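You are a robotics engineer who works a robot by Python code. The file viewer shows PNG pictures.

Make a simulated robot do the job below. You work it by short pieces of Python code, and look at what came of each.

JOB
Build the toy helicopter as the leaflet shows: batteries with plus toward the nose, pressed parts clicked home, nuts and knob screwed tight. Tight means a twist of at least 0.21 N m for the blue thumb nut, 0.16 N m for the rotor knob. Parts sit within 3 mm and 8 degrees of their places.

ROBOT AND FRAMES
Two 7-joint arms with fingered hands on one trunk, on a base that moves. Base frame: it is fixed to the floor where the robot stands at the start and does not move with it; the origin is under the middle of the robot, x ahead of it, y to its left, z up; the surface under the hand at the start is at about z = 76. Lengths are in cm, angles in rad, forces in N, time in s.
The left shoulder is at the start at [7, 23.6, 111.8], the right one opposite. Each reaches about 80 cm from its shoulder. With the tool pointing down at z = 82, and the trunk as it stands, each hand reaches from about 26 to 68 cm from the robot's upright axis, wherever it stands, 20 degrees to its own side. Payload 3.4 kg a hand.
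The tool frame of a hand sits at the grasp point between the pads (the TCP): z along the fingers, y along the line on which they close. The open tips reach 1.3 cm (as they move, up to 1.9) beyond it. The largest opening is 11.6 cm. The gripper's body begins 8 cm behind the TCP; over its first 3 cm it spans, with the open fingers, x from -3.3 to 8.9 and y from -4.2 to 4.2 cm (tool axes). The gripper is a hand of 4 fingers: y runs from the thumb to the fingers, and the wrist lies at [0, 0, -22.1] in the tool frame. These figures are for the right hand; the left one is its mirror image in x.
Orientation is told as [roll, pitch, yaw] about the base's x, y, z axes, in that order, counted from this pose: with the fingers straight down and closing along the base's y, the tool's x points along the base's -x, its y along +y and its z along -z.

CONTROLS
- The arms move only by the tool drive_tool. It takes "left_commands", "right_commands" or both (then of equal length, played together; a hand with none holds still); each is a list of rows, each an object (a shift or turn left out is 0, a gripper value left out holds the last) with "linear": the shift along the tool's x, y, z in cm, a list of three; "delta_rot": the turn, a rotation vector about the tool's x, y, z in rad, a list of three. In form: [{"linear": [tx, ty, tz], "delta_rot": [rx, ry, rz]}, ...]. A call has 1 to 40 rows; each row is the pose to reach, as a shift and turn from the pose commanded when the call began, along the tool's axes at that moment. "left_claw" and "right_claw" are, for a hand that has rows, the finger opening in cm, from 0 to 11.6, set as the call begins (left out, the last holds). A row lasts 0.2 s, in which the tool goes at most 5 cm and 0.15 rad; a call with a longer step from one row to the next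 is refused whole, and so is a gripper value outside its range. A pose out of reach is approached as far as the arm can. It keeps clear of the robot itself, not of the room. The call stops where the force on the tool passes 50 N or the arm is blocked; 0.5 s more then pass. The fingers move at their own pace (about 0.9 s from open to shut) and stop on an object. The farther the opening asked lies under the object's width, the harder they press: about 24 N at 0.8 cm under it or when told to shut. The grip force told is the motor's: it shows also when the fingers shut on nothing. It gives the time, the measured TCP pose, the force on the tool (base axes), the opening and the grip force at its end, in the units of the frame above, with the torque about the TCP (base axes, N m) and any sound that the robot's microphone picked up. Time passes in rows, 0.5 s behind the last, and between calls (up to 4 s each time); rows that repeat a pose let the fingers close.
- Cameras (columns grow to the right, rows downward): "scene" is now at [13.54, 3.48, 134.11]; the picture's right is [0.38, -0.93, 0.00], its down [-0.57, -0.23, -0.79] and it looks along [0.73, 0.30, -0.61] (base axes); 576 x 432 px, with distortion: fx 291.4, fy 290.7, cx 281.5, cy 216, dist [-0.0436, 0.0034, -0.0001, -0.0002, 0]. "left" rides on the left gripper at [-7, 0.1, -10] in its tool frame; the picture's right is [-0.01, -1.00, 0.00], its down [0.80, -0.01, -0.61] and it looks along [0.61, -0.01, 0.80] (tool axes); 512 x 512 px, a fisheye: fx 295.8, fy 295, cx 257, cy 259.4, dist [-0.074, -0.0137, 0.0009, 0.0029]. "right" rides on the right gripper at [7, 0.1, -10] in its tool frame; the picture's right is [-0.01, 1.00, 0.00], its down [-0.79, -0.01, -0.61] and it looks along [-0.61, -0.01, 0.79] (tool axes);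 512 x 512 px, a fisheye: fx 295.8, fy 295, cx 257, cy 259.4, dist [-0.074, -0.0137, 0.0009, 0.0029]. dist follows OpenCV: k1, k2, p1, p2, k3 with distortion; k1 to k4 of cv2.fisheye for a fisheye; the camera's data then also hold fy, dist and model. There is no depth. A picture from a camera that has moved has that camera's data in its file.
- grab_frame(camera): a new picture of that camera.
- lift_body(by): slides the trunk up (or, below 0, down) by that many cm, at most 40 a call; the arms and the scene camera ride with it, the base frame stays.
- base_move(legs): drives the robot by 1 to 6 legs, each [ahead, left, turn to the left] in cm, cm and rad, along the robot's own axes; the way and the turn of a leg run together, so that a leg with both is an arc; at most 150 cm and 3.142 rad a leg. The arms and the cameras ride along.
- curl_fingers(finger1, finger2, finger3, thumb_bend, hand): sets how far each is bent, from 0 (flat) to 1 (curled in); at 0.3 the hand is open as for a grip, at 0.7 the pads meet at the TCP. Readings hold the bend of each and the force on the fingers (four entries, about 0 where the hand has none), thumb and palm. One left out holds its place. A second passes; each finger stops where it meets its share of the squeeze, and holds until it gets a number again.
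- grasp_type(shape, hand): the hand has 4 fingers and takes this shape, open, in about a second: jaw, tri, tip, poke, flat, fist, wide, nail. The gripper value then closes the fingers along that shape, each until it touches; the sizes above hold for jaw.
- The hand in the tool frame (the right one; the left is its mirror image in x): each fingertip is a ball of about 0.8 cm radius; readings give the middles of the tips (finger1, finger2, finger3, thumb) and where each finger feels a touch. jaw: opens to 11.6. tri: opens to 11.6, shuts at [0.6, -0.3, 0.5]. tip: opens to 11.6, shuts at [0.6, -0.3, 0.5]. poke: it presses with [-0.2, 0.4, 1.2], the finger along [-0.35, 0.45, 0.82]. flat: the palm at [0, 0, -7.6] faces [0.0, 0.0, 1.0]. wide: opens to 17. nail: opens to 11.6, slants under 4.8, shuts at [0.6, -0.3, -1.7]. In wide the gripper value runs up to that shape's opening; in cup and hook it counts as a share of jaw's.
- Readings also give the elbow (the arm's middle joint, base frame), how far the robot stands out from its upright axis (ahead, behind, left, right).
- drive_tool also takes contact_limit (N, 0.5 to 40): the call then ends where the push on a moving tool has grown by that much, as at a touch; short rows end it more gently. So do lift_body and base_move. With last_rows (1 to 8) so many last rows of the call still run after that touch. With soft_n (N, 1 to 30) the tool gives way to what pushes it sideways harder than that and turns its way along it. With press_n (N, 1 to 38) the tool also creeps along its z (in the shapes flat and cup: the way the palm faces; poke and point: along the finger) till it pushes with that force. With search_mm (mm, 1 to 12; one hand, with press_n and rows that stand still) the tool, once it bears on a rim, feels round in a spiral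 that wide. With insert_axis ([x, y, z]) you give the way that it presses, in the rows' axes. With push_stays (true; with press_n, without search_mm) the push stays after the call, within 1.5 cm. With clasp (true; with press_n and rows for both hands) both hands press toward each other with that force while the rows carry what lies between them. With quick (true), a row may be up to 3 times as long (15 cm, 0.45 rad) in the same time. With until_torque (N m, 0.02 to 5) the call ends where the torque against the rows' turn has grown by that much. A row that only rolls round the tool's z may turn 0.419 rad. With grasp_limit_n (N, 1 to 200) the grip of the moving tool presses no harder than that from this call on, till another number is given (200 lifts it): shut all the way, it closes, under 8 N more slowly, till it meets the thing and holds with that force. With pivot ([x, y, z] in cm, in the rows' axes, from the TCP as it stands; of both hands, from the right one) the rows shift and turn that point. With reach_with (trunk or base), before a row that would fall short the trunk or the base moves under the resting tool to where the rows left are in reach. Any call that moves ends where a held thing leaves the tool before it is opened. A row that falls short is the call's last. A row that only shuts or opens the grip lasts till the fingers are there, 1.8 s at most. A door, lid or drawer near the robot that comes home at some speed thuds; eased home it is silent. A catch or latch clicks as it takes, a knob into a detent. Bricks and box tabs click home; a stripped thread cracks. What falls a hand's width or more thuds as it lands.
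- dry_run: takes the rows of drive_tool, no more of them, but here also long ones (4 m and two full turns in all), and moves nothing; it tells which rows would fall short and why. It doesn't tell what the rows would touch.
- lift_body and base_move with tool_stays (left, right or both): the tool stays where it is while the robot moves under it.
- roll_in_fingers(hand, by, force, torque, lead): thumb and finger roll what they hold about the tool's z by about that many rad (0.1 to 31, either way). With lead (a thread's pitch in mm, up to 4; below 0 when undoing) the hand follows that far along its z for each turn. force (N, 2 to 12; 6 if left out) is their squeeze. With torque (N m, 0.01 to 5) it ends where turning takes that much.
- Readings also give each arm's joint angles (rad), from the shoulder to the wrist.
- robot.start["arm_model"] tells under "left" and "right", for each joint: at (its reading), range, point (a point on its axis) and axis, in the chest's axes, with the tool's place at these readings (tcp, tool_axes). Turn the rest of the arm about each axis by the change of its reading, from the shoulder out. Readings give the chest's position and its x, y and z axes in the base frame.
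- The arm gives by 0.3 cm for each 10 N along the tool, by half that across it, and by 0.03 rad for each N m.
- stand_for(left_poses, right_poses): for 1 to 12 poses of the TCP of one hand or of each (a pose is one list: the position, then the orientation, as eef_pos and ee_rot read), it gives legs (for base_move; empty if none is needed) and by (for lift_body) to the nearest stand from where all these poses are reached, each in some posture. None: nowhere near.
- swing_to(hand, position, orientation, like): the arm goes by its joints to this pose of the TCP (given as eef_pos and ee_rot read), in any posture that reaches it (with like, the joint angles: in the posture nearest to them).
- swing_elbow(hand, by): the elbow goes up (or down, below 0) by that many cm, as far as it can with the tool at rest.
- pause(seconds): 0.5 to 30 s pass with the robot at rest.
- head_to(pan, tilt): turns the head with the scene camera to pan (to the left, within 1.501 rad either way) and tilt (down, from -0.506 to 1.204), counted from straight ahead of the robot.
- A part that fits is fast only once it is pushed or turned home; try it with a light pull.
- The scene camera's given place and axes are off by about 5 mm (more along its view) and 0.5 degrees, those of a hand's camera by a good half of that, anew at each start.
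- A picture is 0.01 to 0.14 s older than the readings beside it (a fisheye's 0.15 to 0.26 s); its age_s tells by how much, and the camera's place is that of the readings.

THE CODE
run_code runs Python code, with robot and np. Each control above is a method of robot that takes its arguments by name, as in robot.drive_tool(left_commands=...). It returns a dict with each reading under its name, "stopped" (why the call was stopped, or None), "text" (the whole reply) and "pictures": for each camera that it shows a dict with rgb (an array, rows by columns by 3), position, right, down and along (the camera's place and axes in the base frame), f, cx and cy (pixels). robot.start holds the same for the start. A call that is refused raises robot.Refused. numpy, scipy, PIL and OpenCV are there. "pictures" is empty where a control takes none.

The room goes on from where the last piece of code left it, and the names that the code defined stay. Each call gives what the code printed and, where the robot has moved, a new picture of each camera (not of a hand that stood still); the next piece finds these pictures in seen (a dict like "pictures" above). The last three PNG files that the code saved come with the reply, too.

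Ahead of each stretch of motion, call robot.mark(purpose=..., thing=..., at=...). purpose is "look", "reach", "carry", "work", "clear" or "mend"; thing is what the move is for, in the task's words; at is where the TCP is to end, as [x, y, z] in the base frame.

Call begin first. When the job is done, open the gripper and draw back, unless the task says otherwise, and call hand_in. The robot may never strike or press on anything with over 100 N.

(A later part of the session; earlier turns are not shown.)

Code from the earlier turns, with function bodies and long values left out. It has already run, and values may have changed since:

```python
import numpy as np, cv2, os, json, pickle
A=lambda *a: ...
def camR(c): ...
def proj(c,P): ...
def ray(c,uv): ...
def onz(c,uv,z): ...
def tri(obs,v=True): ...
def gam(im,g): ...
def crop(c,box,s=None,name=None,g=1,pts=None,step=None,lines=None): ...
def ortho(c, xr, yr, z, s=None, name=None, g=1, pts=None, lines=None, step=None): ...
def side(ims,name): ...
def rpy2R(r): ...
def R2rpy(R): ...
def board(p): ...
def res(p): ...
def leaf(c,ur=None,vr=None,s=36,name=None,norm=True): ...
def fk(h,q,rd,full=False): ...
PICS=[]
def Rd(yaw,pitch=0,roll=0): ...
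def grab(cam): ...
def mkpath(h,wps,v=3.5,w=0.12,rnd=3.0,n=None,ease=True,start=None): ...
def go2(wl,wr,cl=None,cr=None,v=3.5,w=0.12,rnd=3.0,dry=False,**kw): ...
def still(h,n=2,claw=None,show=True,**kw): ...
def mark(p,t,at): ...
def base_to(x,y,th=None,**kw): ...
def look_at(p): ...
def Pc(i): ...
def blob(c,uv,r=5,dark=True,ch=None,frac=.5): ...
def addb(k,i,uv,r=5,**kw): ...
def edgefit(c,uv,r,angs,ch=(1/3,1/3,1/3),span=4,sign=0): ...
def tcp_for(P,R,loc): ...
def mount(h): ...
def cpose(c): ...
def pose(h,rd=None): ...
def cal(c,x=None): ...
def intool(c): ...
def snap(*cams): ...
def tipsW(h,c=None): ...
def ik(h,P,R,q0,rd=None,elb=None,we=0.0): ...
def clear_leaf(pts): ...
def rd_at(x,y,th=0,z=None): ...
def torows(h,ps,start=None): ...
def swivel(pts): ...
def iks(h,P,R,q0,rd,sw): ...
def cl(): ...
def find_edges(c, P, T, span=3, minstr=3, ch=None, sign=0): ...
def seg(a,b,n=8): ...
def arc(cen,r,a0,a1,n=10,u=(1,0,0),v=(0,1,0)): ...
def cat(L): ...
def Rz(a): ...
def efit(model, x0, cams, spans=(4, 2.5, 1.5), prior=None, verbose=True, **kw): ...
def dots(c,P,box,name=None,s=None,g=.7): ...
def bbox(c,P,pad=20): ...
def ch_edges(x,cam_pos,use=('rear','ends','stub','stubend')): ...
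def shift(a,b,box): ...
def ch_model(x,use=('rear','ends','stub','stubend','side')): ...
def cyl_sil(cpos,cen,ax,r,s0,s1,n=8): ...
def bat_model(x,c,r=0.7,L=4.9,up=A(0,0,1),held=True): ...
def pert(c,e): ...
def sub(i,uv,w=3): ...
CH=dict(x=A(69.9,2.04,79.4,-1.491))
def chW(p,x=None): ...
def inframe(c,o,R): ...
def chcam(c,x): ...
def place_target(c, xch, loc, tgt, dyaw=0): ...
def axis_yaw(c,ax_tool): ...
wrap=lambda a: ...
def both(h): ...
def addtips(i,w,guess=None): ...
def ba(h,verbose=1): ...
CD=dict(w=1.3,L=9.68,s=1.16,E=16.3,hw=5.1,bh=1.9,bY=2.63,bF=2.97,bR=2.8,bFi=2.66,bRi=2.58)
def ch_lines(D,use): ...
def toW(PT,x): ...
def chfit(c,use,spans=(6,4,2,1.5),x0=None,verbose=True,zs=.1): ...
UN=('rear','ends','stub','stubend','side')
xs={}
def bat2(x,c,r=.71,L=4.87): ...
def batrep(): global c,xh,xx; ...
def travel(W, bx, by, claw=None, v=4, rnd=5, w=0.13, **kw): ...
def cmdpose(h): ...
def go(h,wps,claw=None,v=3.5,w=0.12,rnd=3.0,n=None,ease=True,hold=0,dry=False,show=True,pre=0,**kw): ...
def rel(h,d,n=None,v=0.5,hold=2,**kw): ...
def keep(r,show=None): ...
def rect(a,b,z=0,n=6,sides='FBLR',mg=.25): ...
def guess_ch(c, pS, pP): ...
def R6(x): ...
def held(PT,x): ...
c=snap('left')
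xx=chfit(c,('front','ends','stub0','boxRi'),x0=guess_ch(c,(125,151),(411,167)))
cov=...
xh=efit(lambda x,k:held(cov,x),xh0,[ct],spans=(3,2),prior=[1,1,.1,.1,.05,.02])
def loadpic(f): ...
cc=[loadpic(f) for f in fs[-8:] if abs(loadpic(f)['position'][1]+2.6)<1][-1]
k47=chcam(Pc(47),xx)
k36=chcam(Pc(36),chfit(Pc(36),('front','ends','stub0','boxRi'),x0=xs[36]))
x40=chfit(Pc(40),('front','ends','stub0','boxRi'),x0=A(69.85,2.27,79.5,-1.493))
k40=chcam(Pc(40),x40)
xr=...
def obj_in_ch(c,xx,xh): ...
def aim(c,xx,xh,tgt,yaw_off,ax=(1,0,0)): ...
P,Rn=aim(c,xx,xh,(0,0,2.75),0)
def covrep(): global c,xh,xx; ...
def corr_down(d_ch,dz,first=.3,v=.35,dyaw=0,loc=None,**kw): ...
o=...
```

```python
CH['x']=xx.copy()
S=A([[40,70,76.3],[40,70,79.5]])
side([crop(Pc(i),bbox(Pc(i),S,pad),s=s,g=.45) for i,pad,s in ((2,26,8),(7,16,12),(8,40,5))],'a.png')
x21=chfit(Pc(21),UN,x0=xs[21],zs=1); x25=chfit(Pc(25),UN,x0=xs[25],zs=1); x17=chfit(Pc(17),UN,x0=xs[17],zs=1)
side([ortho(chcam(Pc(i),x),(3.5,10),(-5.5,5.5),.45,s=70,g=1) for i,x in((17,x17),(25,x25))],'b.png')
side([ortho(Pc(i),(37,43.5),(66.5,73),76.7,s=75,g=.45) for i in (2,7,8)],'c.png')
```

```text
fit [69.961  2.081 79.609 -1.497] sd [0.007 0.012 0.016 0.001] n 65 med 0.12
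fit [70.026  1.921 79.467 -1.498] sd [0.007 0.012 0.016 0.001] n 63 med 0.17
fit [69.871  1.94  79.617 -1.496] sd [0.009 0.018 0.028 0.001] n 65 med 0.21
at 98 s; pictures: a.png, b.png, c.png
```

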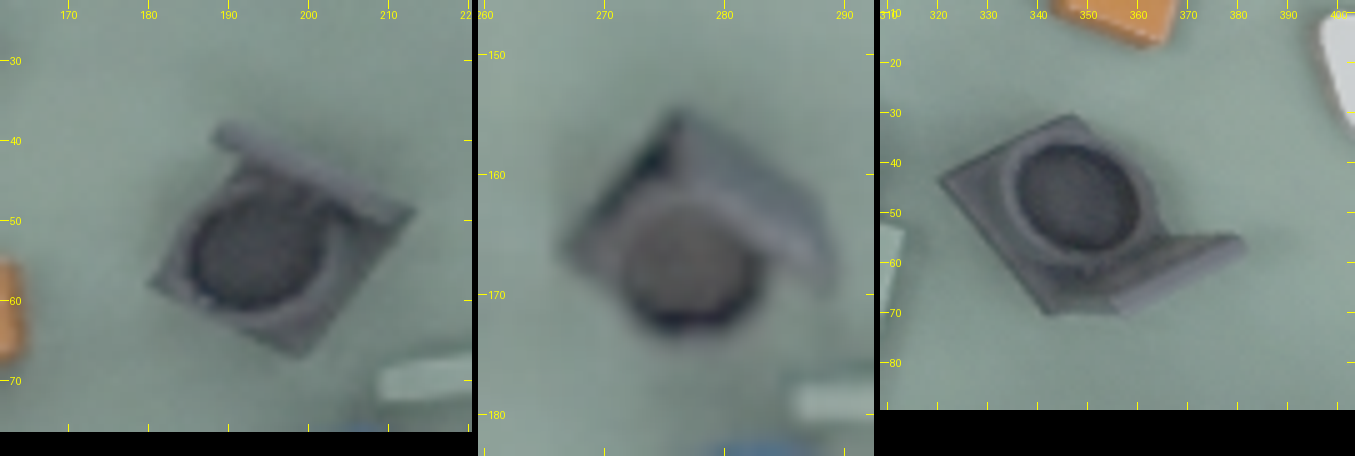

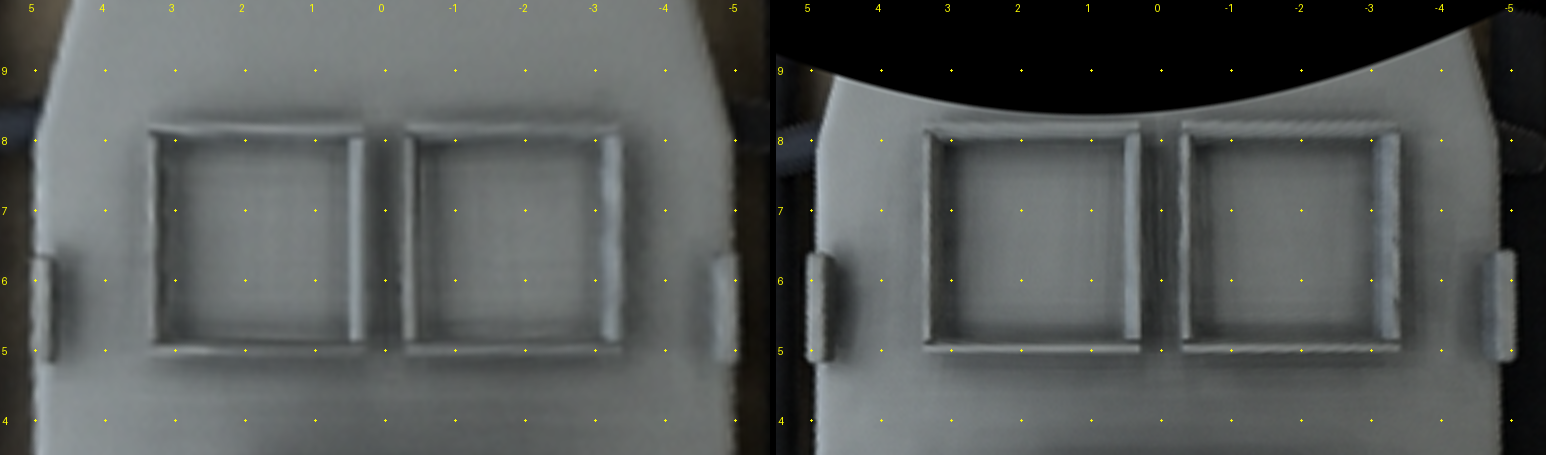

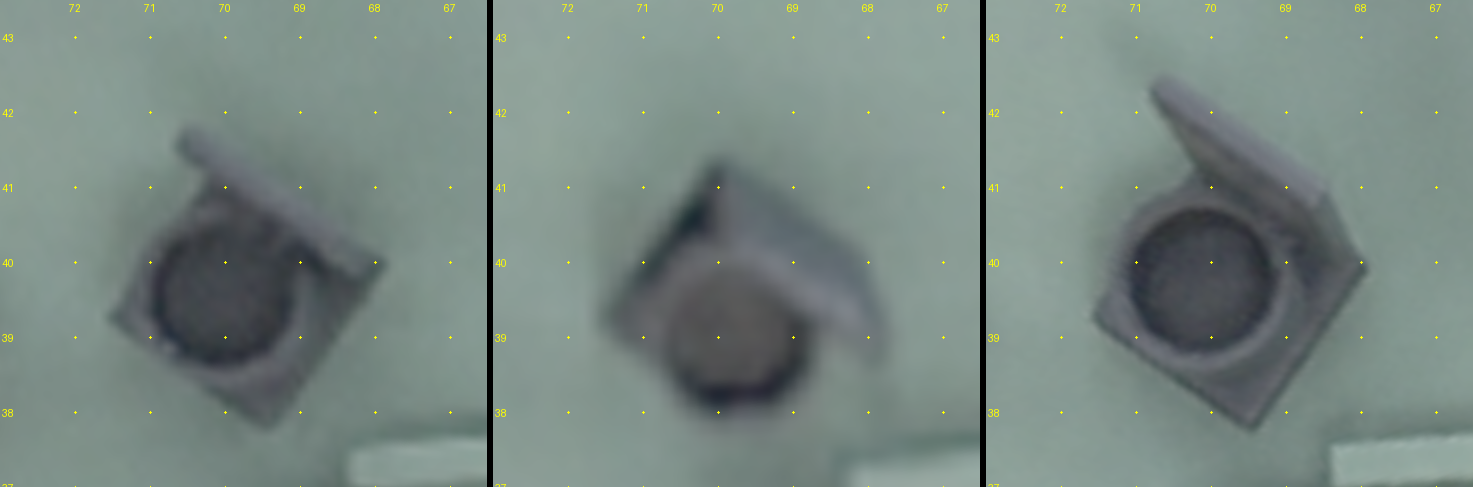

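```python
t1=tri([(Pc(8),(380.3,56.5)),(Pc(2),(189.3,39)),(Pc(7),(277,161.7))])
t2=tri([(Pc(8),(356.3,68.7)),(Pc(2),(209.5,50.3)),(Pc(7),(288.7,169))])
cup=tri([(Pc(8),(348,47)),(Pc(2),(193.3,54)),(Pc(7),(277,167.7))])
print((t1+t2)/2,np.arctan2(*(t1-t2)[1::-1]))
S=A([[28,103,76.3],[28,103,79.5]])
side([crop(Pc(i),bbox(Pc(i),S,pad),s=s,g=.45) for i,pad,s in ((2,22,10),(3,14,14),(28,30,7))],'a.png')
```

```text
tri [41.192 69.939 79.678] res [[-0.1, 0.1], [-0.8, 0.3], [0.8, -0.4]]
tri [39.832 68.078 79.779] res [[-1.7, 0.4], [-2.7, -1.9], [1.0, 0.9]]
tri [39.458 69.869 77.799] res [[0.0, 0.2], [-0.4, 0.2], [0.1, -0.1]]
[40.512 69.009 79.728] 0.9396549920198511
at 98 s; pictures: a.png
```

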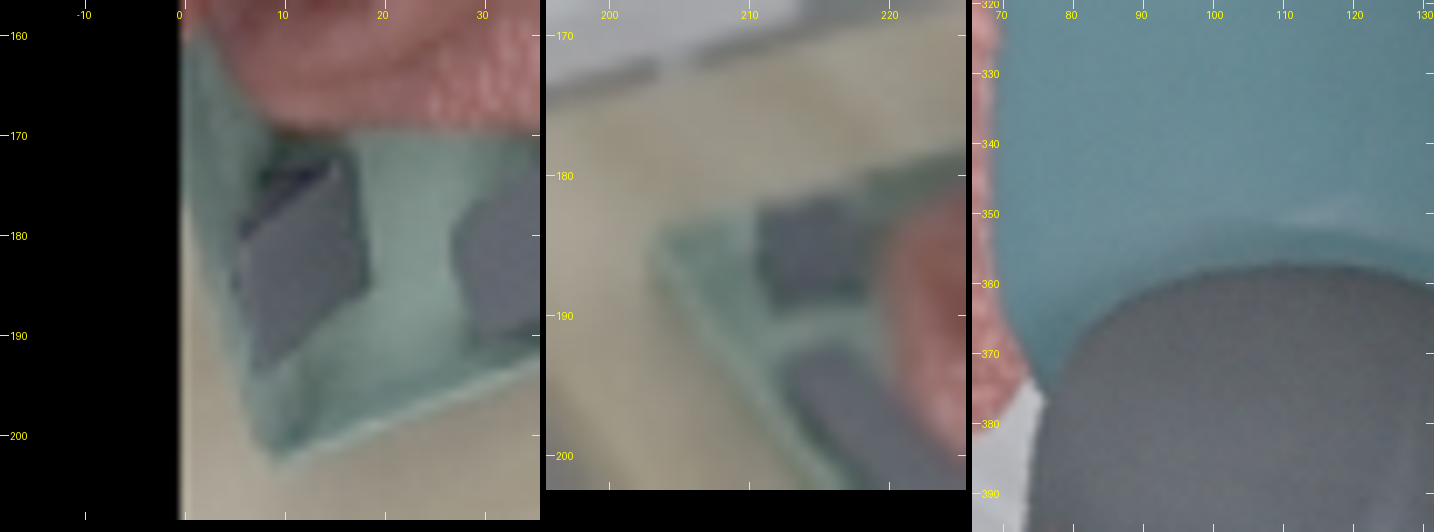

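```python
mark('clear','battery cover',pose('left')[0]+A(0,0,4))
rel('left',(0,0,0.1),n=1,hold=0,claw=2.2)
p,Rr=pose('left')
Rs=Rd(0.95); T=tcp_for((40.5,69.0,0),Rs,(-1.9,0,0)); T[2]=85.5
mark('reach','first seat',[*T[:2],79.5])
W=[(p+A(0,0,5),Rr),((69,14,93),Rd(1.5)),((60,42,94),Rd(1.25)),((42,64,92),Rd(1.0)),(T,Rs)]
r=go('left',W,dry=True,v=4,rnd=5)
if 'every row' in r['text']: go('left',W,v=4,rnd=5,hold=2)
c=snap('left'); crop(c,(150,60,370,280),s=5,name='a.png',g=.5)
```

```text
t 99.1 | base [23.09, -0.72, 0.002] chest z 129.66 
  left [71.35, 0.53, 82.99] [-0.005, -0.01, 1.612] F [1.0, 0.4, 1.3] T [0.04, -0.02, -0.05] w 2.26 gf 0.1 ff [0.8, 0.0, 0.0, 0.1, 0.7, 0.1] tip
    tips [[-1.97, 1.94, 0.37], [1.87, 1.59, 0.36], [1.89, -1.54, 0.33], [-1.91, -1.74, 0.42]] q [0.81, 0.073, -1.187, 1.063, -2.379, 1.435, 0.935] elb [50.71, 22.69, 111.55]
  > left_touch: [[-1.5, 2.22, 1.3], -, -, [-1.42, -2.06, 1.26]]
dry 23 every row is in reach
t 105.0 | base [23.09, -0.71, 0.002] chest z 129.62 
  left [39.28, 67.43, 85.03] [-0.003, 0.002, 0.946] F [-0.5, -0.1, -0.2] T [0.02, 0.0, 0.01] w 2.21 gf 0.0 ff [0.0, 0.1, 0.0, 0.0, 0.1, 0.0] tip
    tips [[-1.86, 1.98, 0.41], [1.93, 1.82, 0.55], [1.93, -1.86, 0.41], [-1.84, -1.9, 0.5]] q [0.52, 1.719, -1.676, 1.223, -0.75, 0.632, -1.569] elb [28.95, 50.4, 130.63]
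  > left_mean force: [-0.34, 0.15, -0.24]
pic left 52 pose [39.337 67.376 85.098] [-0.004  0.002  0.945]
at 105 s; pictures: scene, left, a.png
```

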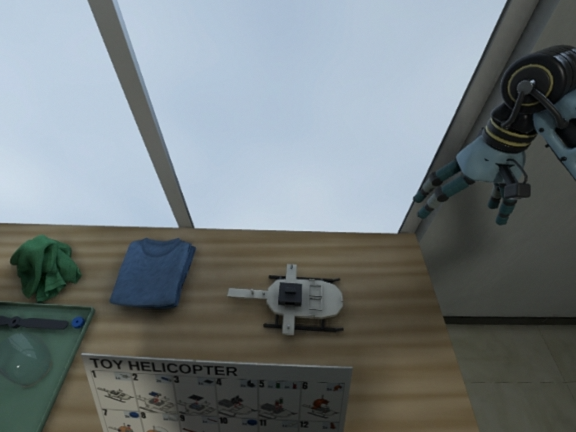

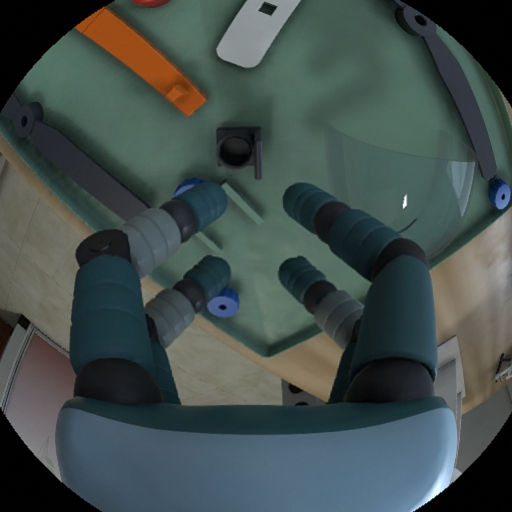

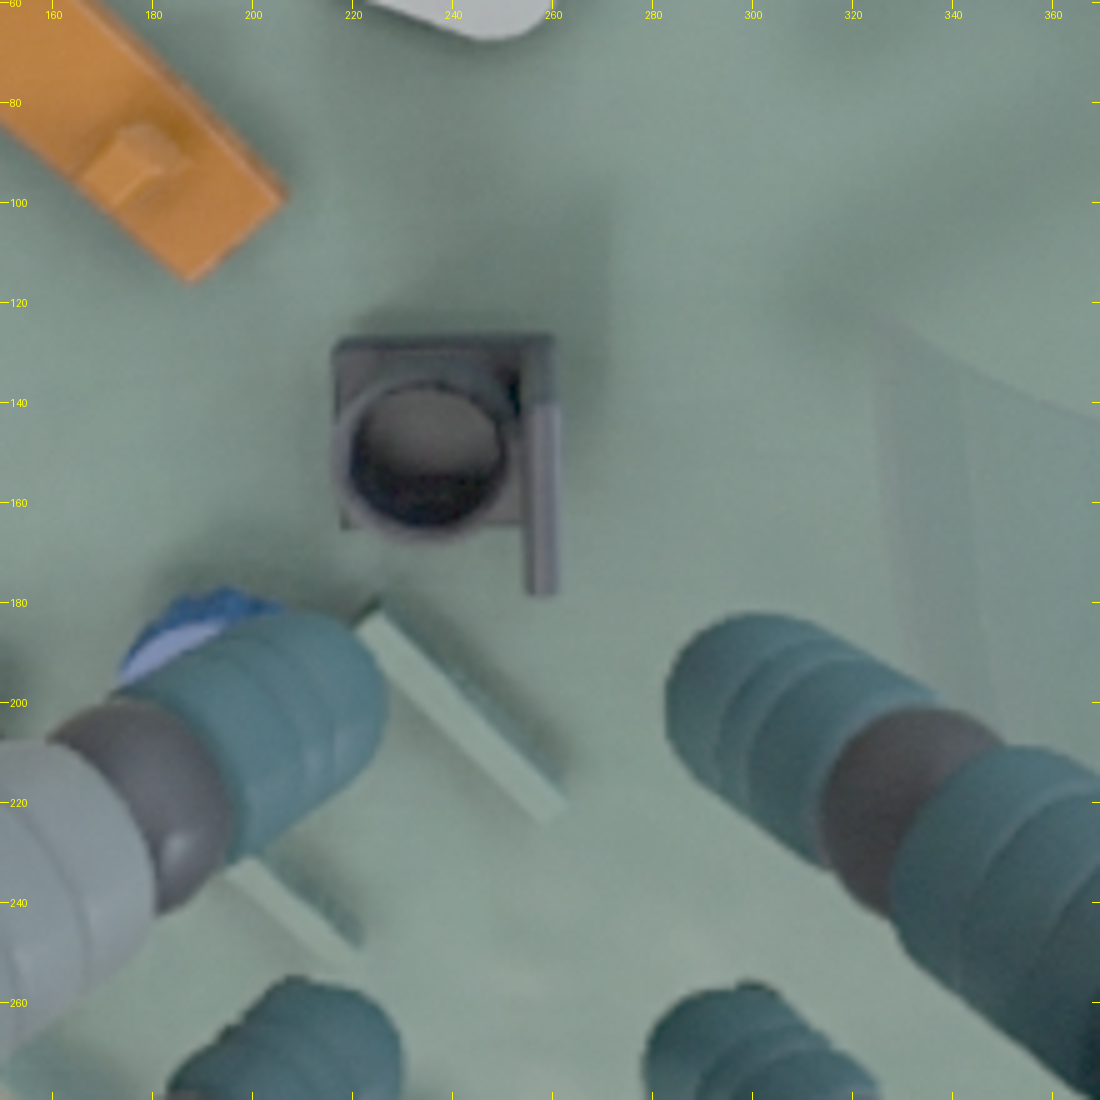

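```python
c=Pc(52); p,Rr=cpose(c)
print(onz(c,[(216.5,129.5),(260,129),(218,165)],76.6))
for z in (79.0,79.4,79.8): q=onz(c,[(258,140.5),(257.5,178.5)],z); print(z,q,q.mean(0),np.linalg.norm(q[0]-q[1]))
print(tri([(Pc(8),(380.3,56.5)),(Pc(2),(189.3,39)),(c,(258,140.5))]),tri([(Pc(8),(356.3,68.7)),(Pc(2),(209.5,50.3)),(c,(257.5,178.5))]),tri([(Pc(8),(348,47)),(Pc(2),(193.3,54)),(c,(235,150.5))]))
SD=dict(a=1.32,t=.3,cx=.15,ri=.93,ro=1.12,ch=1.4,bw=1.15,bh=3.2,bx0=-1.32,bx1=-.95)
def seat_lines(D,sg=1):
    # sg=+1: camera on the seat's +Y side
    a,t=D['a'],D['t']
    return cat([seg((-a+.2,sg*a,0),(a-.2,sg*a,0),7),seg((a,-a+.2,t),(a,-.7,t),3),seg((a,a-.2,t),(a,.8,t),3),arc((D['cx'],0,D['ch']),D['ri'],-90*sg-70,-90*sg+70,8),arc((D['cx'],0,D['ch']),D['ri'],90*sg-50,90*sg+50,6),
      seg((D['bx0'],-1,D['bh']),(D['bx0'],1,D['bh']),6),seg((D['bx1'],-1*sg,D['bh']),(D['bx1'],-.4*sg,D['bh']),3),seg((D['bx0']+.08,-sg*D['bw'],D['bh']),(D['bx1']-.08,-sg*D['bw'],D['bh']),2)])
def sm(x):
    D=dict(SD,a=x[3],cx=x[4],ri=x[5],bw=x[6]); return toW(seat_lines(D,-1),A(x[0],x[1],76.3,x[2]))
xs_=efit(lambda x,k:sm(x),[39.62,69.75,2.52,1.32,.15,.93,1.15],[c],spans=(3,2),prior=[1,1,1,.1,.1,.1,.2])
dots(c,sm(xs_)[0],(200,110,280,195),'a.png',s=9,g=.5)
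```

```text
[[39.197 71.304 76.6  ]
 [41.422 69.679 76.6  ]
 [37.724 69.257 76.6  ]]
79.0 [[41.199 69.626 79.   ]
 [39.801 67.701 79.   ]] [40.5   68.664 79.   ] 2.378953710659322
79.4 [[41.256 69.714 79.4  ]
 [39.893 67.837 79.4  ]] [40.575 68.775 79.4  ] 2.319971205804946
79.8 [[41.313 69.801 79.8  ]
 [39.984 67.972 79.8  ]] [40.649 68.887 79.8  ] 2.2609887009505476
tri [41.249 69.846 79.731] res [[0.6, 1.5], [0.0, -0.3], [-1.5, -0.3]]
tri [39.897 68.013 79.78 ] res [[-1.1, 1.6], [-2.0, -2.5], [-1.7, 0.2]]
tri [39.494 69.758 77.963] res [[0.7, 1.4], [0.4, -0.3], [-1.7, -0.3]]
[41.249 69.846 79.731] [39.897 68.013 79.78 ] [39.494 69.758 77.963]
fit [39.618 69.454  2.549  1.376  0.242  0.934  1.164] sd [0.012 0.015 0.014 0.022 0.028 0.012 0.041] n 40 med 0.17
at 105 s; pictures: a.png
```

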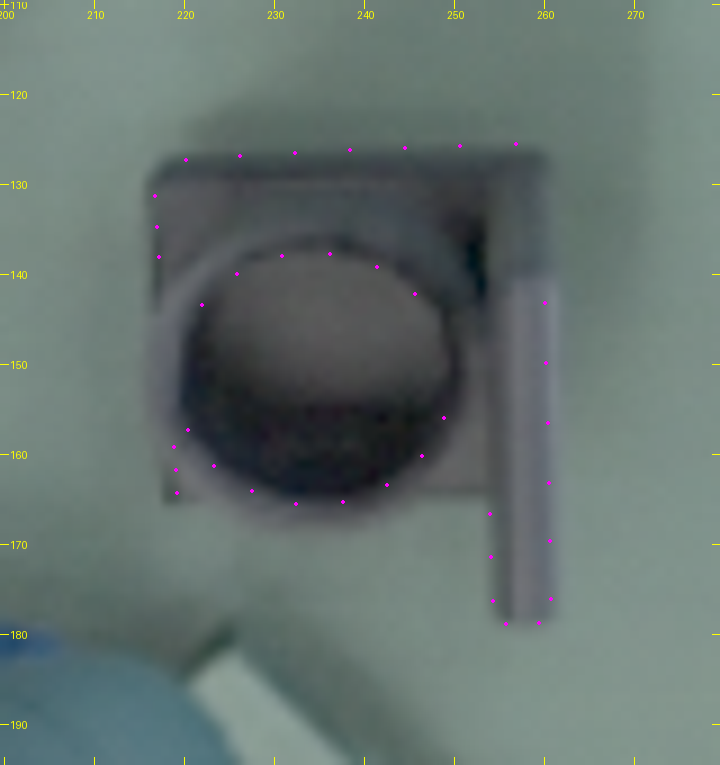

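```python
Rs=Rd(0.945); T=tcp_for((40.59,68.83,0),Rs,(-1.9,0,0)); T[2]=79.6
go('left',[(T,Rs)],v=1.5,hold=2,claw=1.6)
c=snap('left'); p,Rr=cpose(c)
crop(c,(180,110,330,260),s=7,name='a.png',g=.5,pts=[p+Rr@A(-1.9,0,-.1),p+Rr@A(-1.9,0,.5)])
```

```text
t 106.6 | base [23.09, -0.71, 0.002] chest z 129.62 
  left [39.52, 67.31, 79.6] [0.0, 0.0, 0.949] F [-0.3, -0.2, -1.1] T [0.02, 0.02, -0.01] w 1.62 gf 0.1 ff [0.0, 0.0, 0.1, 0.0, 0.0, 0.0] tip
    tips [[-1.92, 1.59, 0.56], [1.95, 1.54, 0.54], [1.93, -1.59, 0.46], [-1.87, -1.56, 0.45]] q [0.475, 1.524, -1.731, 1.023, -0.59, 0.588, -1.681] elb [31.31, 50.17, 125.81]
  > left_mean force: [-0.21, 0.67, 0.02]
pic left 53 pose [39.509 67.358 79.589] [-0.     0.001  0.948]
at 107 s; pictures: scene, left, a.png
```

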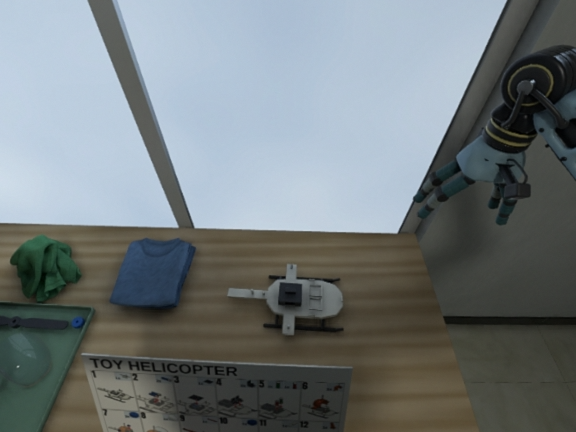

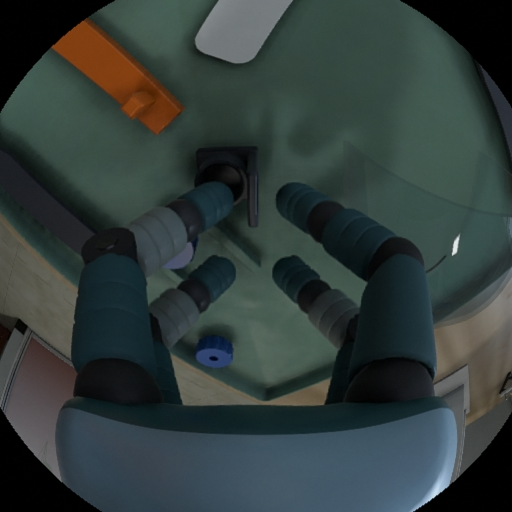

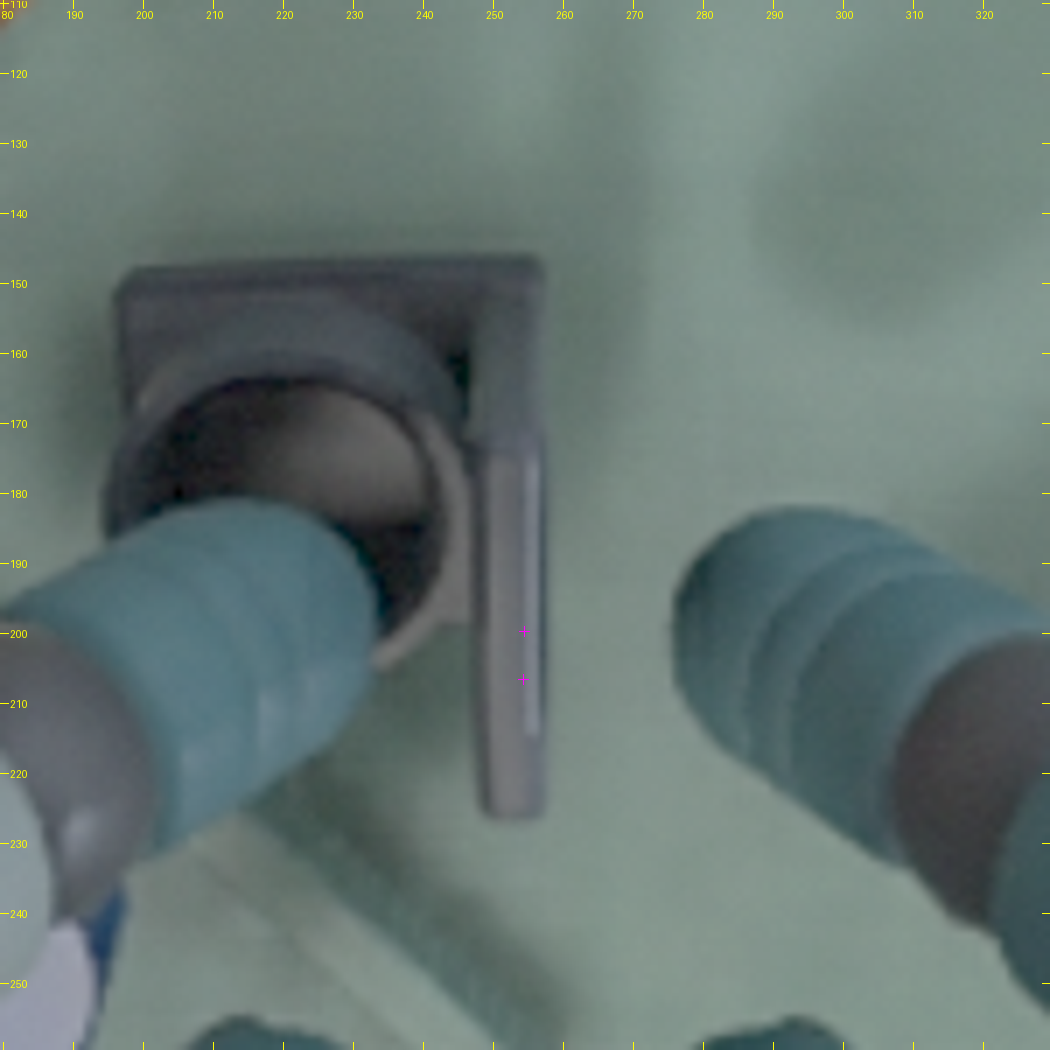

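```python
a,b=Pc(52),Pc(53)
n_=tri([(a,(257.7,140.3)),(b,(252.2,173.5))]); f_=tri([(a,(257.6,179)),(b,(252.5,227))])
print((n_+f_)/2,np.linalg.norm(n_-f_))
tri([(a,(235,135.3)),(b,(219.5,163))]); tri([(a,(260,126)),(b,(257,146))]); tri([(a,(252.5,164.5)),(b,(245,198.7))]); tri([(a,(216,130)),(b,(195.7,151.5))])
```

```text
tri [40.977 69.49  77.963] res [[-1.6, -0.3], [1.1, 0.2]]
tri [39.584 67.523 78.393] res [[-1.4, -0.2], [1.0, 0.1]]
[40.281 68.506 78.178] 2.447977032267173
tri [39.964 70.516 77.309] res [[-2.2, -1.2], [1.6, 0.8]]
tri [41.156 69.362 73.53 ] res [[-1.2, -0.2], [0.9, 0.2]]
tri [39.224 67.691 75.386] res [[-2.1, -0.5], [1.6, 0.4]]
tri [38.939 71.402 75.804] res [[-2.0, -1.8], [1.5, 1.3]]
at 107 s; pictures: none, as the robot has not moved
```

```python
for z in (78.5,79,79.5,80):
    L=[np.linalg.norm(np.subtract(*onz(c_,uv,z))) for c_,uv in ((a,[(257.7,140.3),(257.6,179)]),(b,[(252.2,173.5),(252.5,227)]))]
    q=onz(b,[(252.2,173.5),(252.5,227)],z).mean(0); base=onz(b,[(252,146)],76.3)[0]
    print(z,np.round(L,3),cpose(b)[1].T@(q-cpose(b)[0]),cpose(b)[1].T@(base-cpose(b)[0]))
for i in (28,35,42,43):
    print(i,proj(Pc(i),A(40.6,68.85,79.7)))
side([dots(Pc(i),A([[41.25,69.85,z] for z in (76.3,78.7,79.2,79.7)]+[[39.9,68.0,z] for z in (76.3,78.7,79.2,79.7)]),bbox(Pc(i),A([[40,69.5,76.3],[40,69.5,79.7]]),22),s=9,g=.45) for i in (0,3,4,8)],'a.png')
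```

```text
78.5 [2.499 2.555] [-1.528  0.087  1.088] [-3.376  0.129  3.286]
79 [2.423 2.44 ] [-1.779  0.081  0.588] [-3.376  0.129  3.286]
79.5 [2.348 2.325] [-2.03   0.076  0.088] [-3.376  0.129  3.286]
80 [2.273 2.21 ] [-2.28   0.071 -0.413] [-3.376  0.129  3.286]
28 [329.386 242.306]
35 [349.707 313.215]
42 [110.115 299.896]
43 [ 89.997 354.661]
at 107 s; pictures: a.png
```

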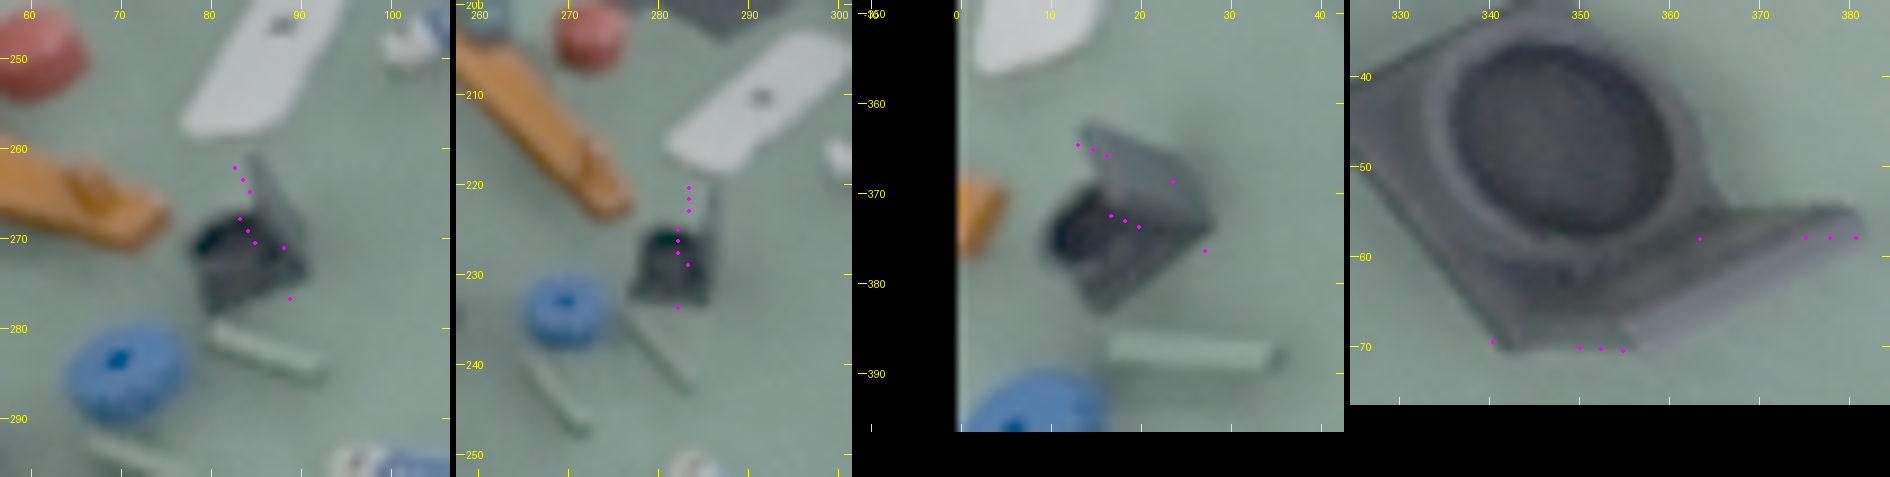

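```python
p,Rr=pose('left')
rel('left',Rr@A(-0.12,0.08,0.25),n=1,hold=4,claw=0.0,grasp_limit_n=12)
mark('carry','first seat',[68,-3,83])
rel('left',(0,0,2.5),n=3,hold=1)
c=snap('left'); crop(c,(170,110,330,270),s=6,name='a.png',g=.5)
```

```text
t 108.2 | base [23.09, -0.71, 0.002] chest z 129.62 
  left [39.42, 67.5, 79.35] [0.0, 0.0, 0.949] F [1.0, -0.3, -0.1] T [0.0, 0.04, -0.01] w 0.0 gf 11.8 ff [11.9, 0.0, 0.0, 0.0, 11.9, 0.0] tip
    tips [[-1.86, 0.74, 0.48], [1.94, 0.6, 0.25], [1.92, -0.49, 0.42], [-1.93, -0.68, 0.4]] q [0.468, 1.51, -1.733, 1.002, -0.572, 0.588, -1.695] elb [31.69, 50.0, 125.41]
  > left_mean force: [-0.13, 0.2, 0.2]
  > left_touch: [[-1.91, 0.13, 0.44], -, -, [-1.9, -0.23, 0.37]]
t 109.4 | base [23.09, -0.71, 0.002] chest z 129.62 
  left [39.45, 67.43, 81.92] [0.002, -0.002, 0.949] F [-0.7, -0.2, 0.5] T [0.01, 0.0, 0.01] w 0.0 gf 12.0 ff [11.8, 0.0, 0.0, 0.0, 11.9, 0.0] tip
    tips [[-1.86, 0.74, 0.48], [1.94, 0.6, 0.25], [1.92, -0.49, 0.42], [-1.93, -0.68, 0.4]] q [0.496, 1.606, -1.705, 1.108, -0.67, 0.602, -1.623] elb [30.25, 50.24, 128.05]
  > left_touch: [[-1.88, 0.17, 0.48], -, -, [-1.91, -0.19, 0.44]]
pic left 55 pose [39.567 67.46  81.957] [0.001 0.002 0.947]
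at 109 s; pictures: scene, left, a.png
```

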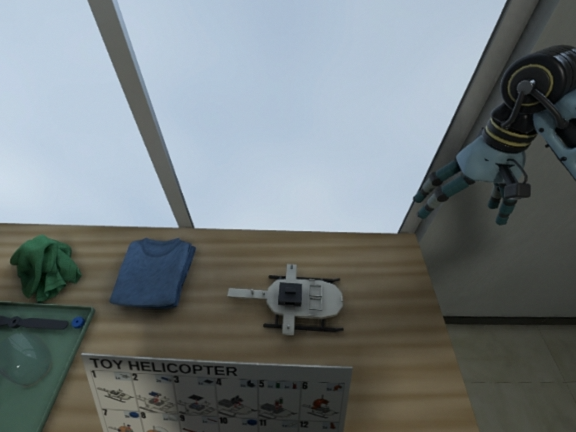

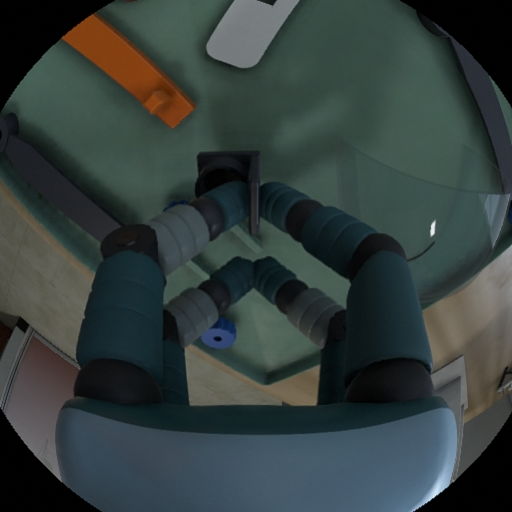

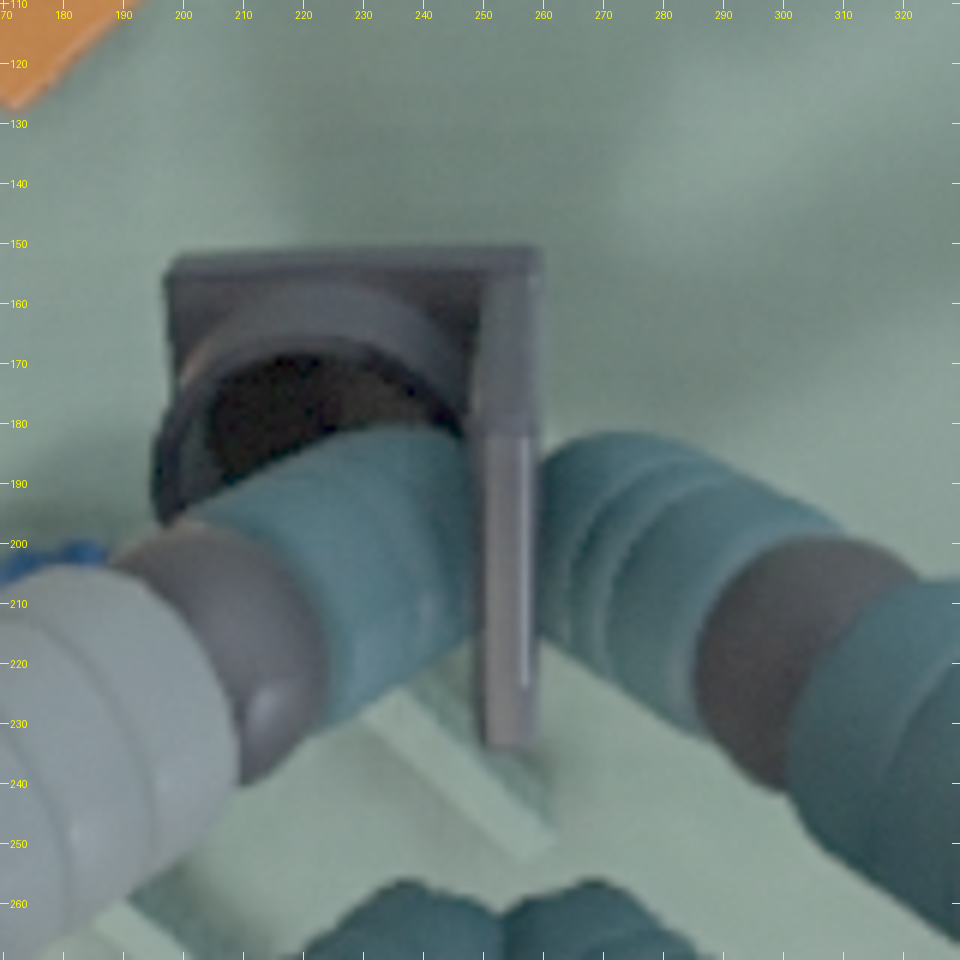

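```python
Rp=Rd(CH['x'][3]+1.5*np.pi); T=tcp_for(chW((6.6,-1.85,0)),Rp,(-1.9,1.17,0)); T[2]=86.5; print(T)
p,Rr=pose('left')
W=[(p+A(1,-1,9),Rd(1.1)),((58,44,96),Rd(1.9)),((69,18,95),Rd(2.7)),(T+A(0,2,3),Rp),(T,Rp)]
r=go('left',W,dry=True,v=4,rnd=5,w=.13)
if 'every row' in r['text']: go('left',W,v=4,rnd=5,w=.13,hold=2)
c=snap('left'); print(cl()); crop(c,(60,0,460,330),s=3,name='a.png',g=.7)
```

```text
[71.6   -2.956 86.5  ]
dry 24 every row is in reach
t 115.4 | base [23.09, -0.71, 0.002] chest z 129.66 
  left [71.71, -2.85, 86.27] [0.0, -0.006, -3.092] F [0.1, -0.3, 0.2] T [0.02, 0.02, -0.03] w 0.0 gf 11.9 ff [11.6, 0.0, 0.0, 0.0, 11.7, 0.0] tip
    tips [[-1.86, 0.74, 0.48], [1.94, 0.6, 0.25], [1.92, -0.49, 0.42], [-1.93, -0.68, 0.4]] q [0.799, -0.045, -1.051, 1.026, -2.487, 1.539, 2.487] elb [50.74, 19.58, 111.65]
  > left_mean force: [0.2, -0.34, -0.56]
  > left_touch: [[-1.87, 0.17, 0.51], -, -, [-1.92, -0.17, 0.34]]
pic left 56 pose [71.625 -2.906 86.228] [ 0.    -0.005 -3.094]
9.4
at 115 s; pictures: scene, left, a.png
```

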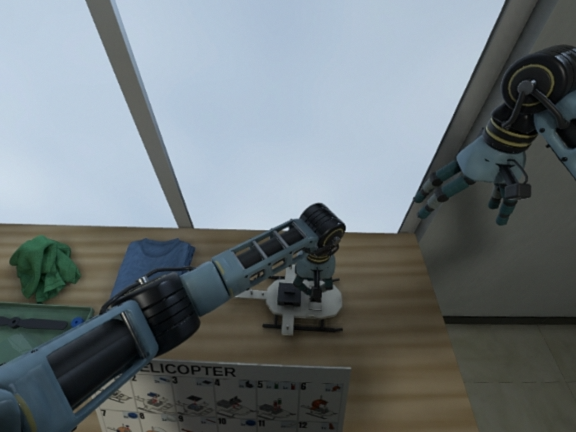

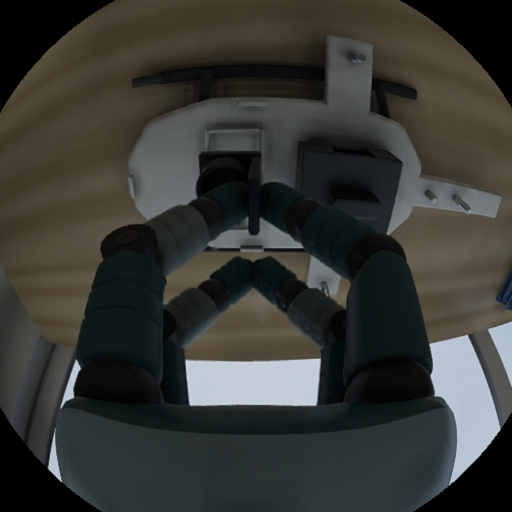

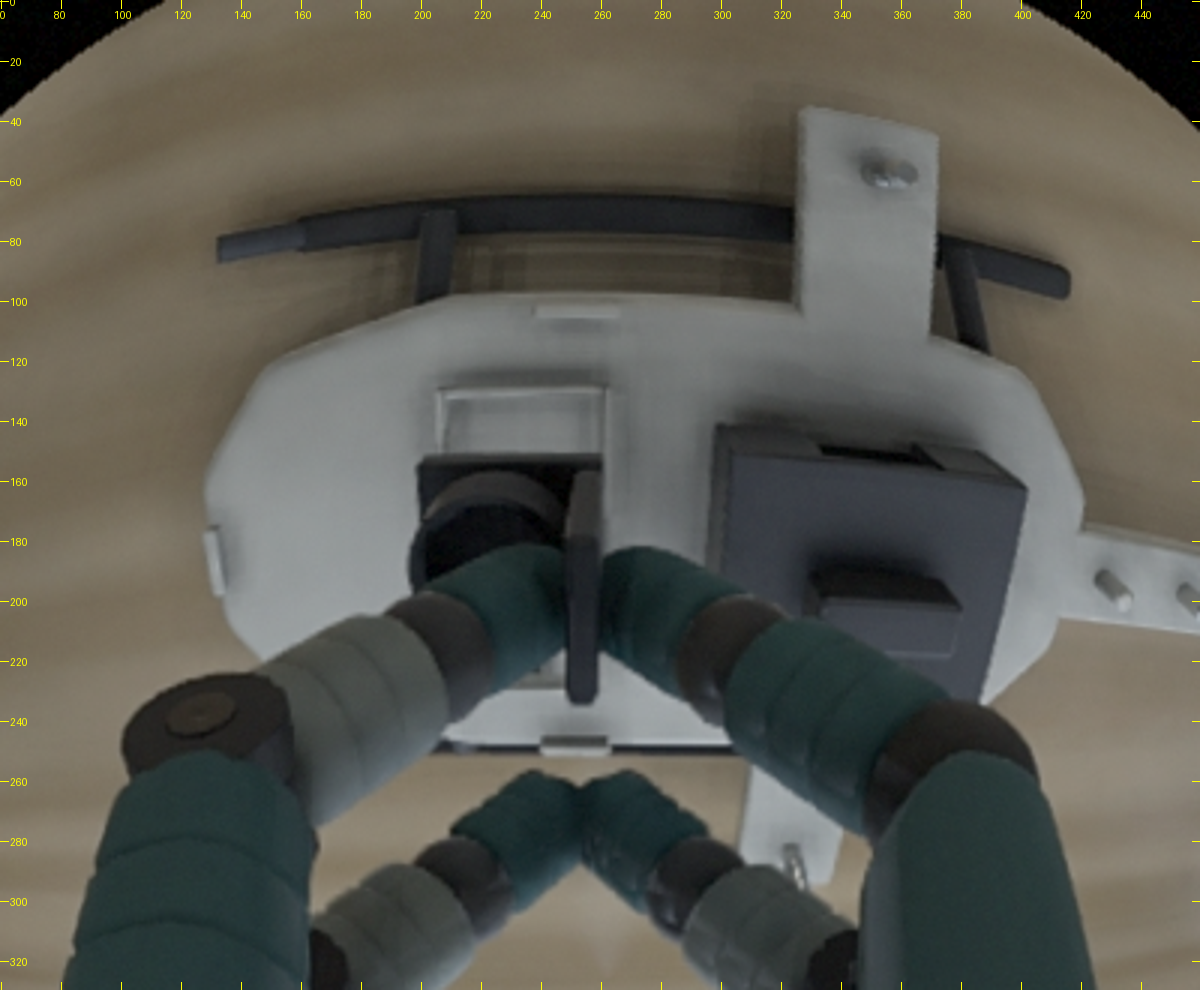

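```python
c=Pc(56)
x56=chfit(c,('rearS','endsS','sideS','stubP','stub0P','stubend','rearP','endsP'),x0=CH['x'],spans=(7,4,2,1.5))
k56=chcam(c,x56); print(k56['position'])
x48=chfit(Pc(48),('front','ends','stub0'),x0=A(71.14,2.42,79.47,-1.52))
side([ortho(k56,(-8,15),(-10.5,10.5),0,s=36,g=.7),ortho(chcam(Pc(48),x48),(-8,15),(-10.5,10.5),0,s=36,g=.7)],'a.png')
```

```text
fit [71.107  2.471 79.566 -1.525] sd [0.015 0.017 0.036 0.001] n 45 med 0.1
[ 5.379 -6.784 16.749]
fit [71.138  2.415 79.471 -1.52 ] sd [0.013 0.015 0.024 0.001] n 39 med 0.2
at 115 s; pictures: a.png
```

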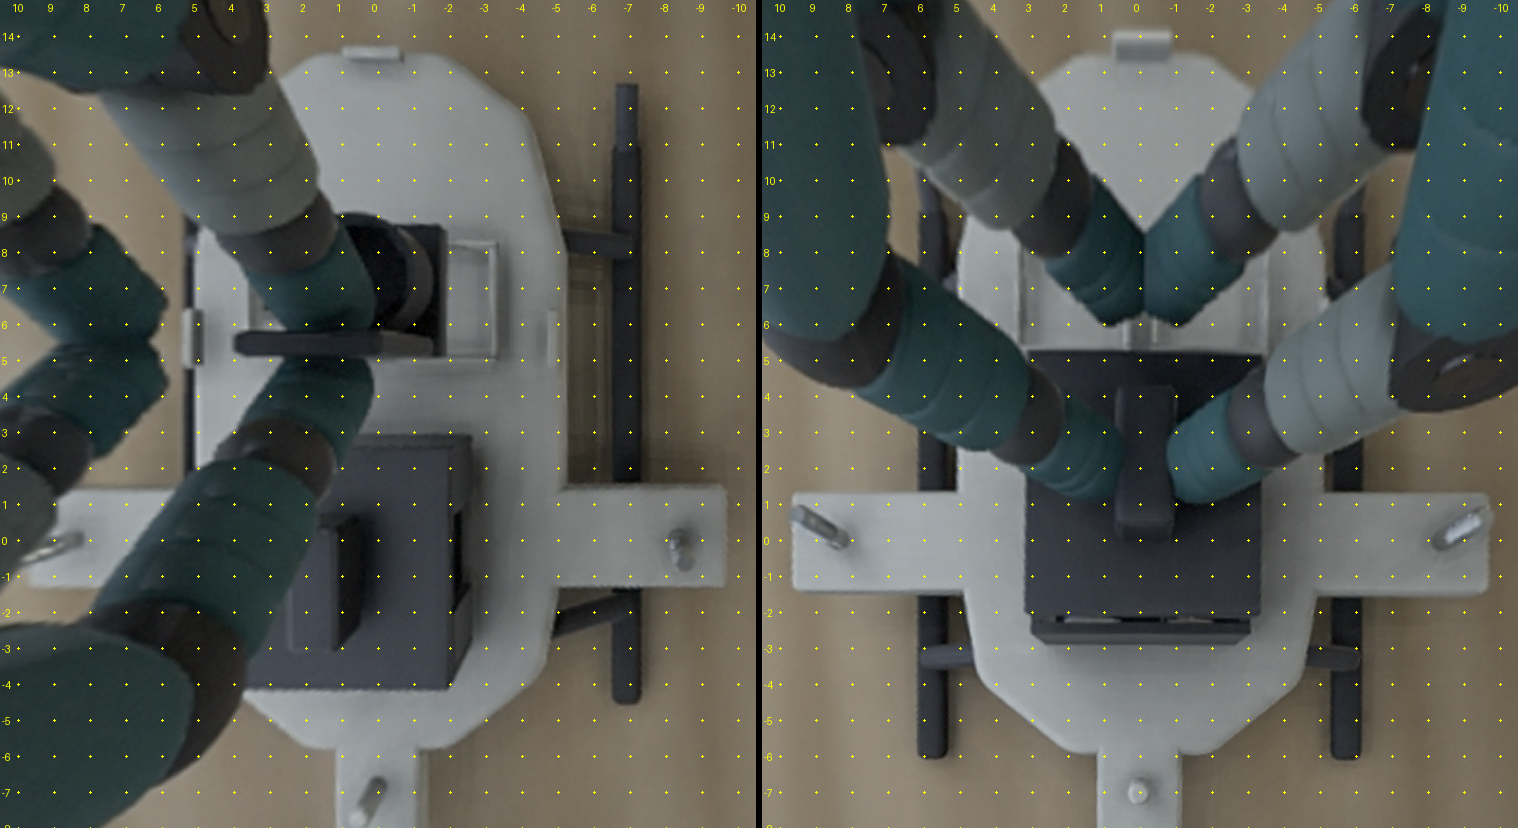

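```python
def seat_L(D,sg,full=False):
    # sg: side of the seat (+1/-1 in its Y) on which the camera is
    a,t,bw,bh,b1=D['a'],D['t'],D['bw'],D['bh'],D['b1']
    Ls=[seg((-a+.2,sg*a,0),(a-.2,sg*a,0),9),seg((a,sg*(a-.1),t),(a,sg*.65,t),4),
        seg((-a,sg*(bw-.1),bh),(-a,-sg*(bw-.1),bh),9),seg((-a,sg*bw,.6),(-a,sg*bw,bh-.3),5),seg((b1,-sg*.5,bh),(b1,-sg*(bw-.1),bh),3),
        seg((-a+.1,-sg*bw,bh),(b1-.1,-sg*bw,bh),3),seg((-a+.1,sg*bw,bh),(b1-.1,sg*bw,bh),3)]
    return cat(Ls)
SD=dict(a=1.35,t=.55,bw=1.2,bh=3.3,b1=-.95)
c53=Pc(53)
x=efit(lambda x,k:toW(seat_L(dict(SD,a=x[3],bw=x[4],bh=x[5],b1=x[6]),-1),A(x[0],x[1],76.3,x[2])),[39.62,69.68,2.53,1.35,1.2,3.3,-.95],[c53],spans=(4,2.5,1.5),prior=[1,1,1,.1,.1,.3,.1])
SD.update(a=x[3],bw=x[4],bh=x[5],b1=x[6])
im0=dots(c53,toW(seat_L(SD,-1),A(x[0],x[1],76.3,x[2]))[0],(180,135,280,245),s=5,g=.5)
def heldF(PT,x):
    # part standing upright in the world = z flipped in the tool frame
    Rm=R6(x)@np.diag([1,-1,-1.]); return x[:3]+PT[0]@Rm.T,PT[1]@Rm.T
ct55=intool(PICS[55]); ct=intool(PICS[56])
xh0=efit(lambda x,k:heldF(seat_L(SD,-1),x),[-1.95,1.17,3.07,np.pi/2,0,0],[ct55],spans=(5,3,2),prior=[1,1,.1,.1,.1,.1])
xh=efit(lambda x,k:heldF(seat_L(SD,-1),x),xh0,[ct],spans=(4,3,2),prior=[1,1,.1,.1,.1,.1])
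side([im0,dots(ct55,heldF(seat_L(SD,-1),xh0)[0],(180,135,280,245),s=5,g=.5),dots(ct,heldF(seat_L(SD,-1),xh)[0],(180,135,280,245),s=5,g=.4)],'a.png')
```

```text
fit [39.626 69.74   2.533  1.375  1.119  3.254 -1.101] sd [0.013 0.009 0.009 0.008 0.01  0.039 0.019] n 41 med 0.1
fit [-1.844  1.23   3.105  1.571 -0.002 -0.008] sd [0.018 0.02  0.051 0.009 0.007 0.006] n 41 med 0.09
fit [-1.97   1.079  2.588  1.58  -0.036  0.067] sd [0.02  0.022 0.06  0.01  0.007 0.007] n 39 med 0.19
at 115 s; pictures: a.png
```

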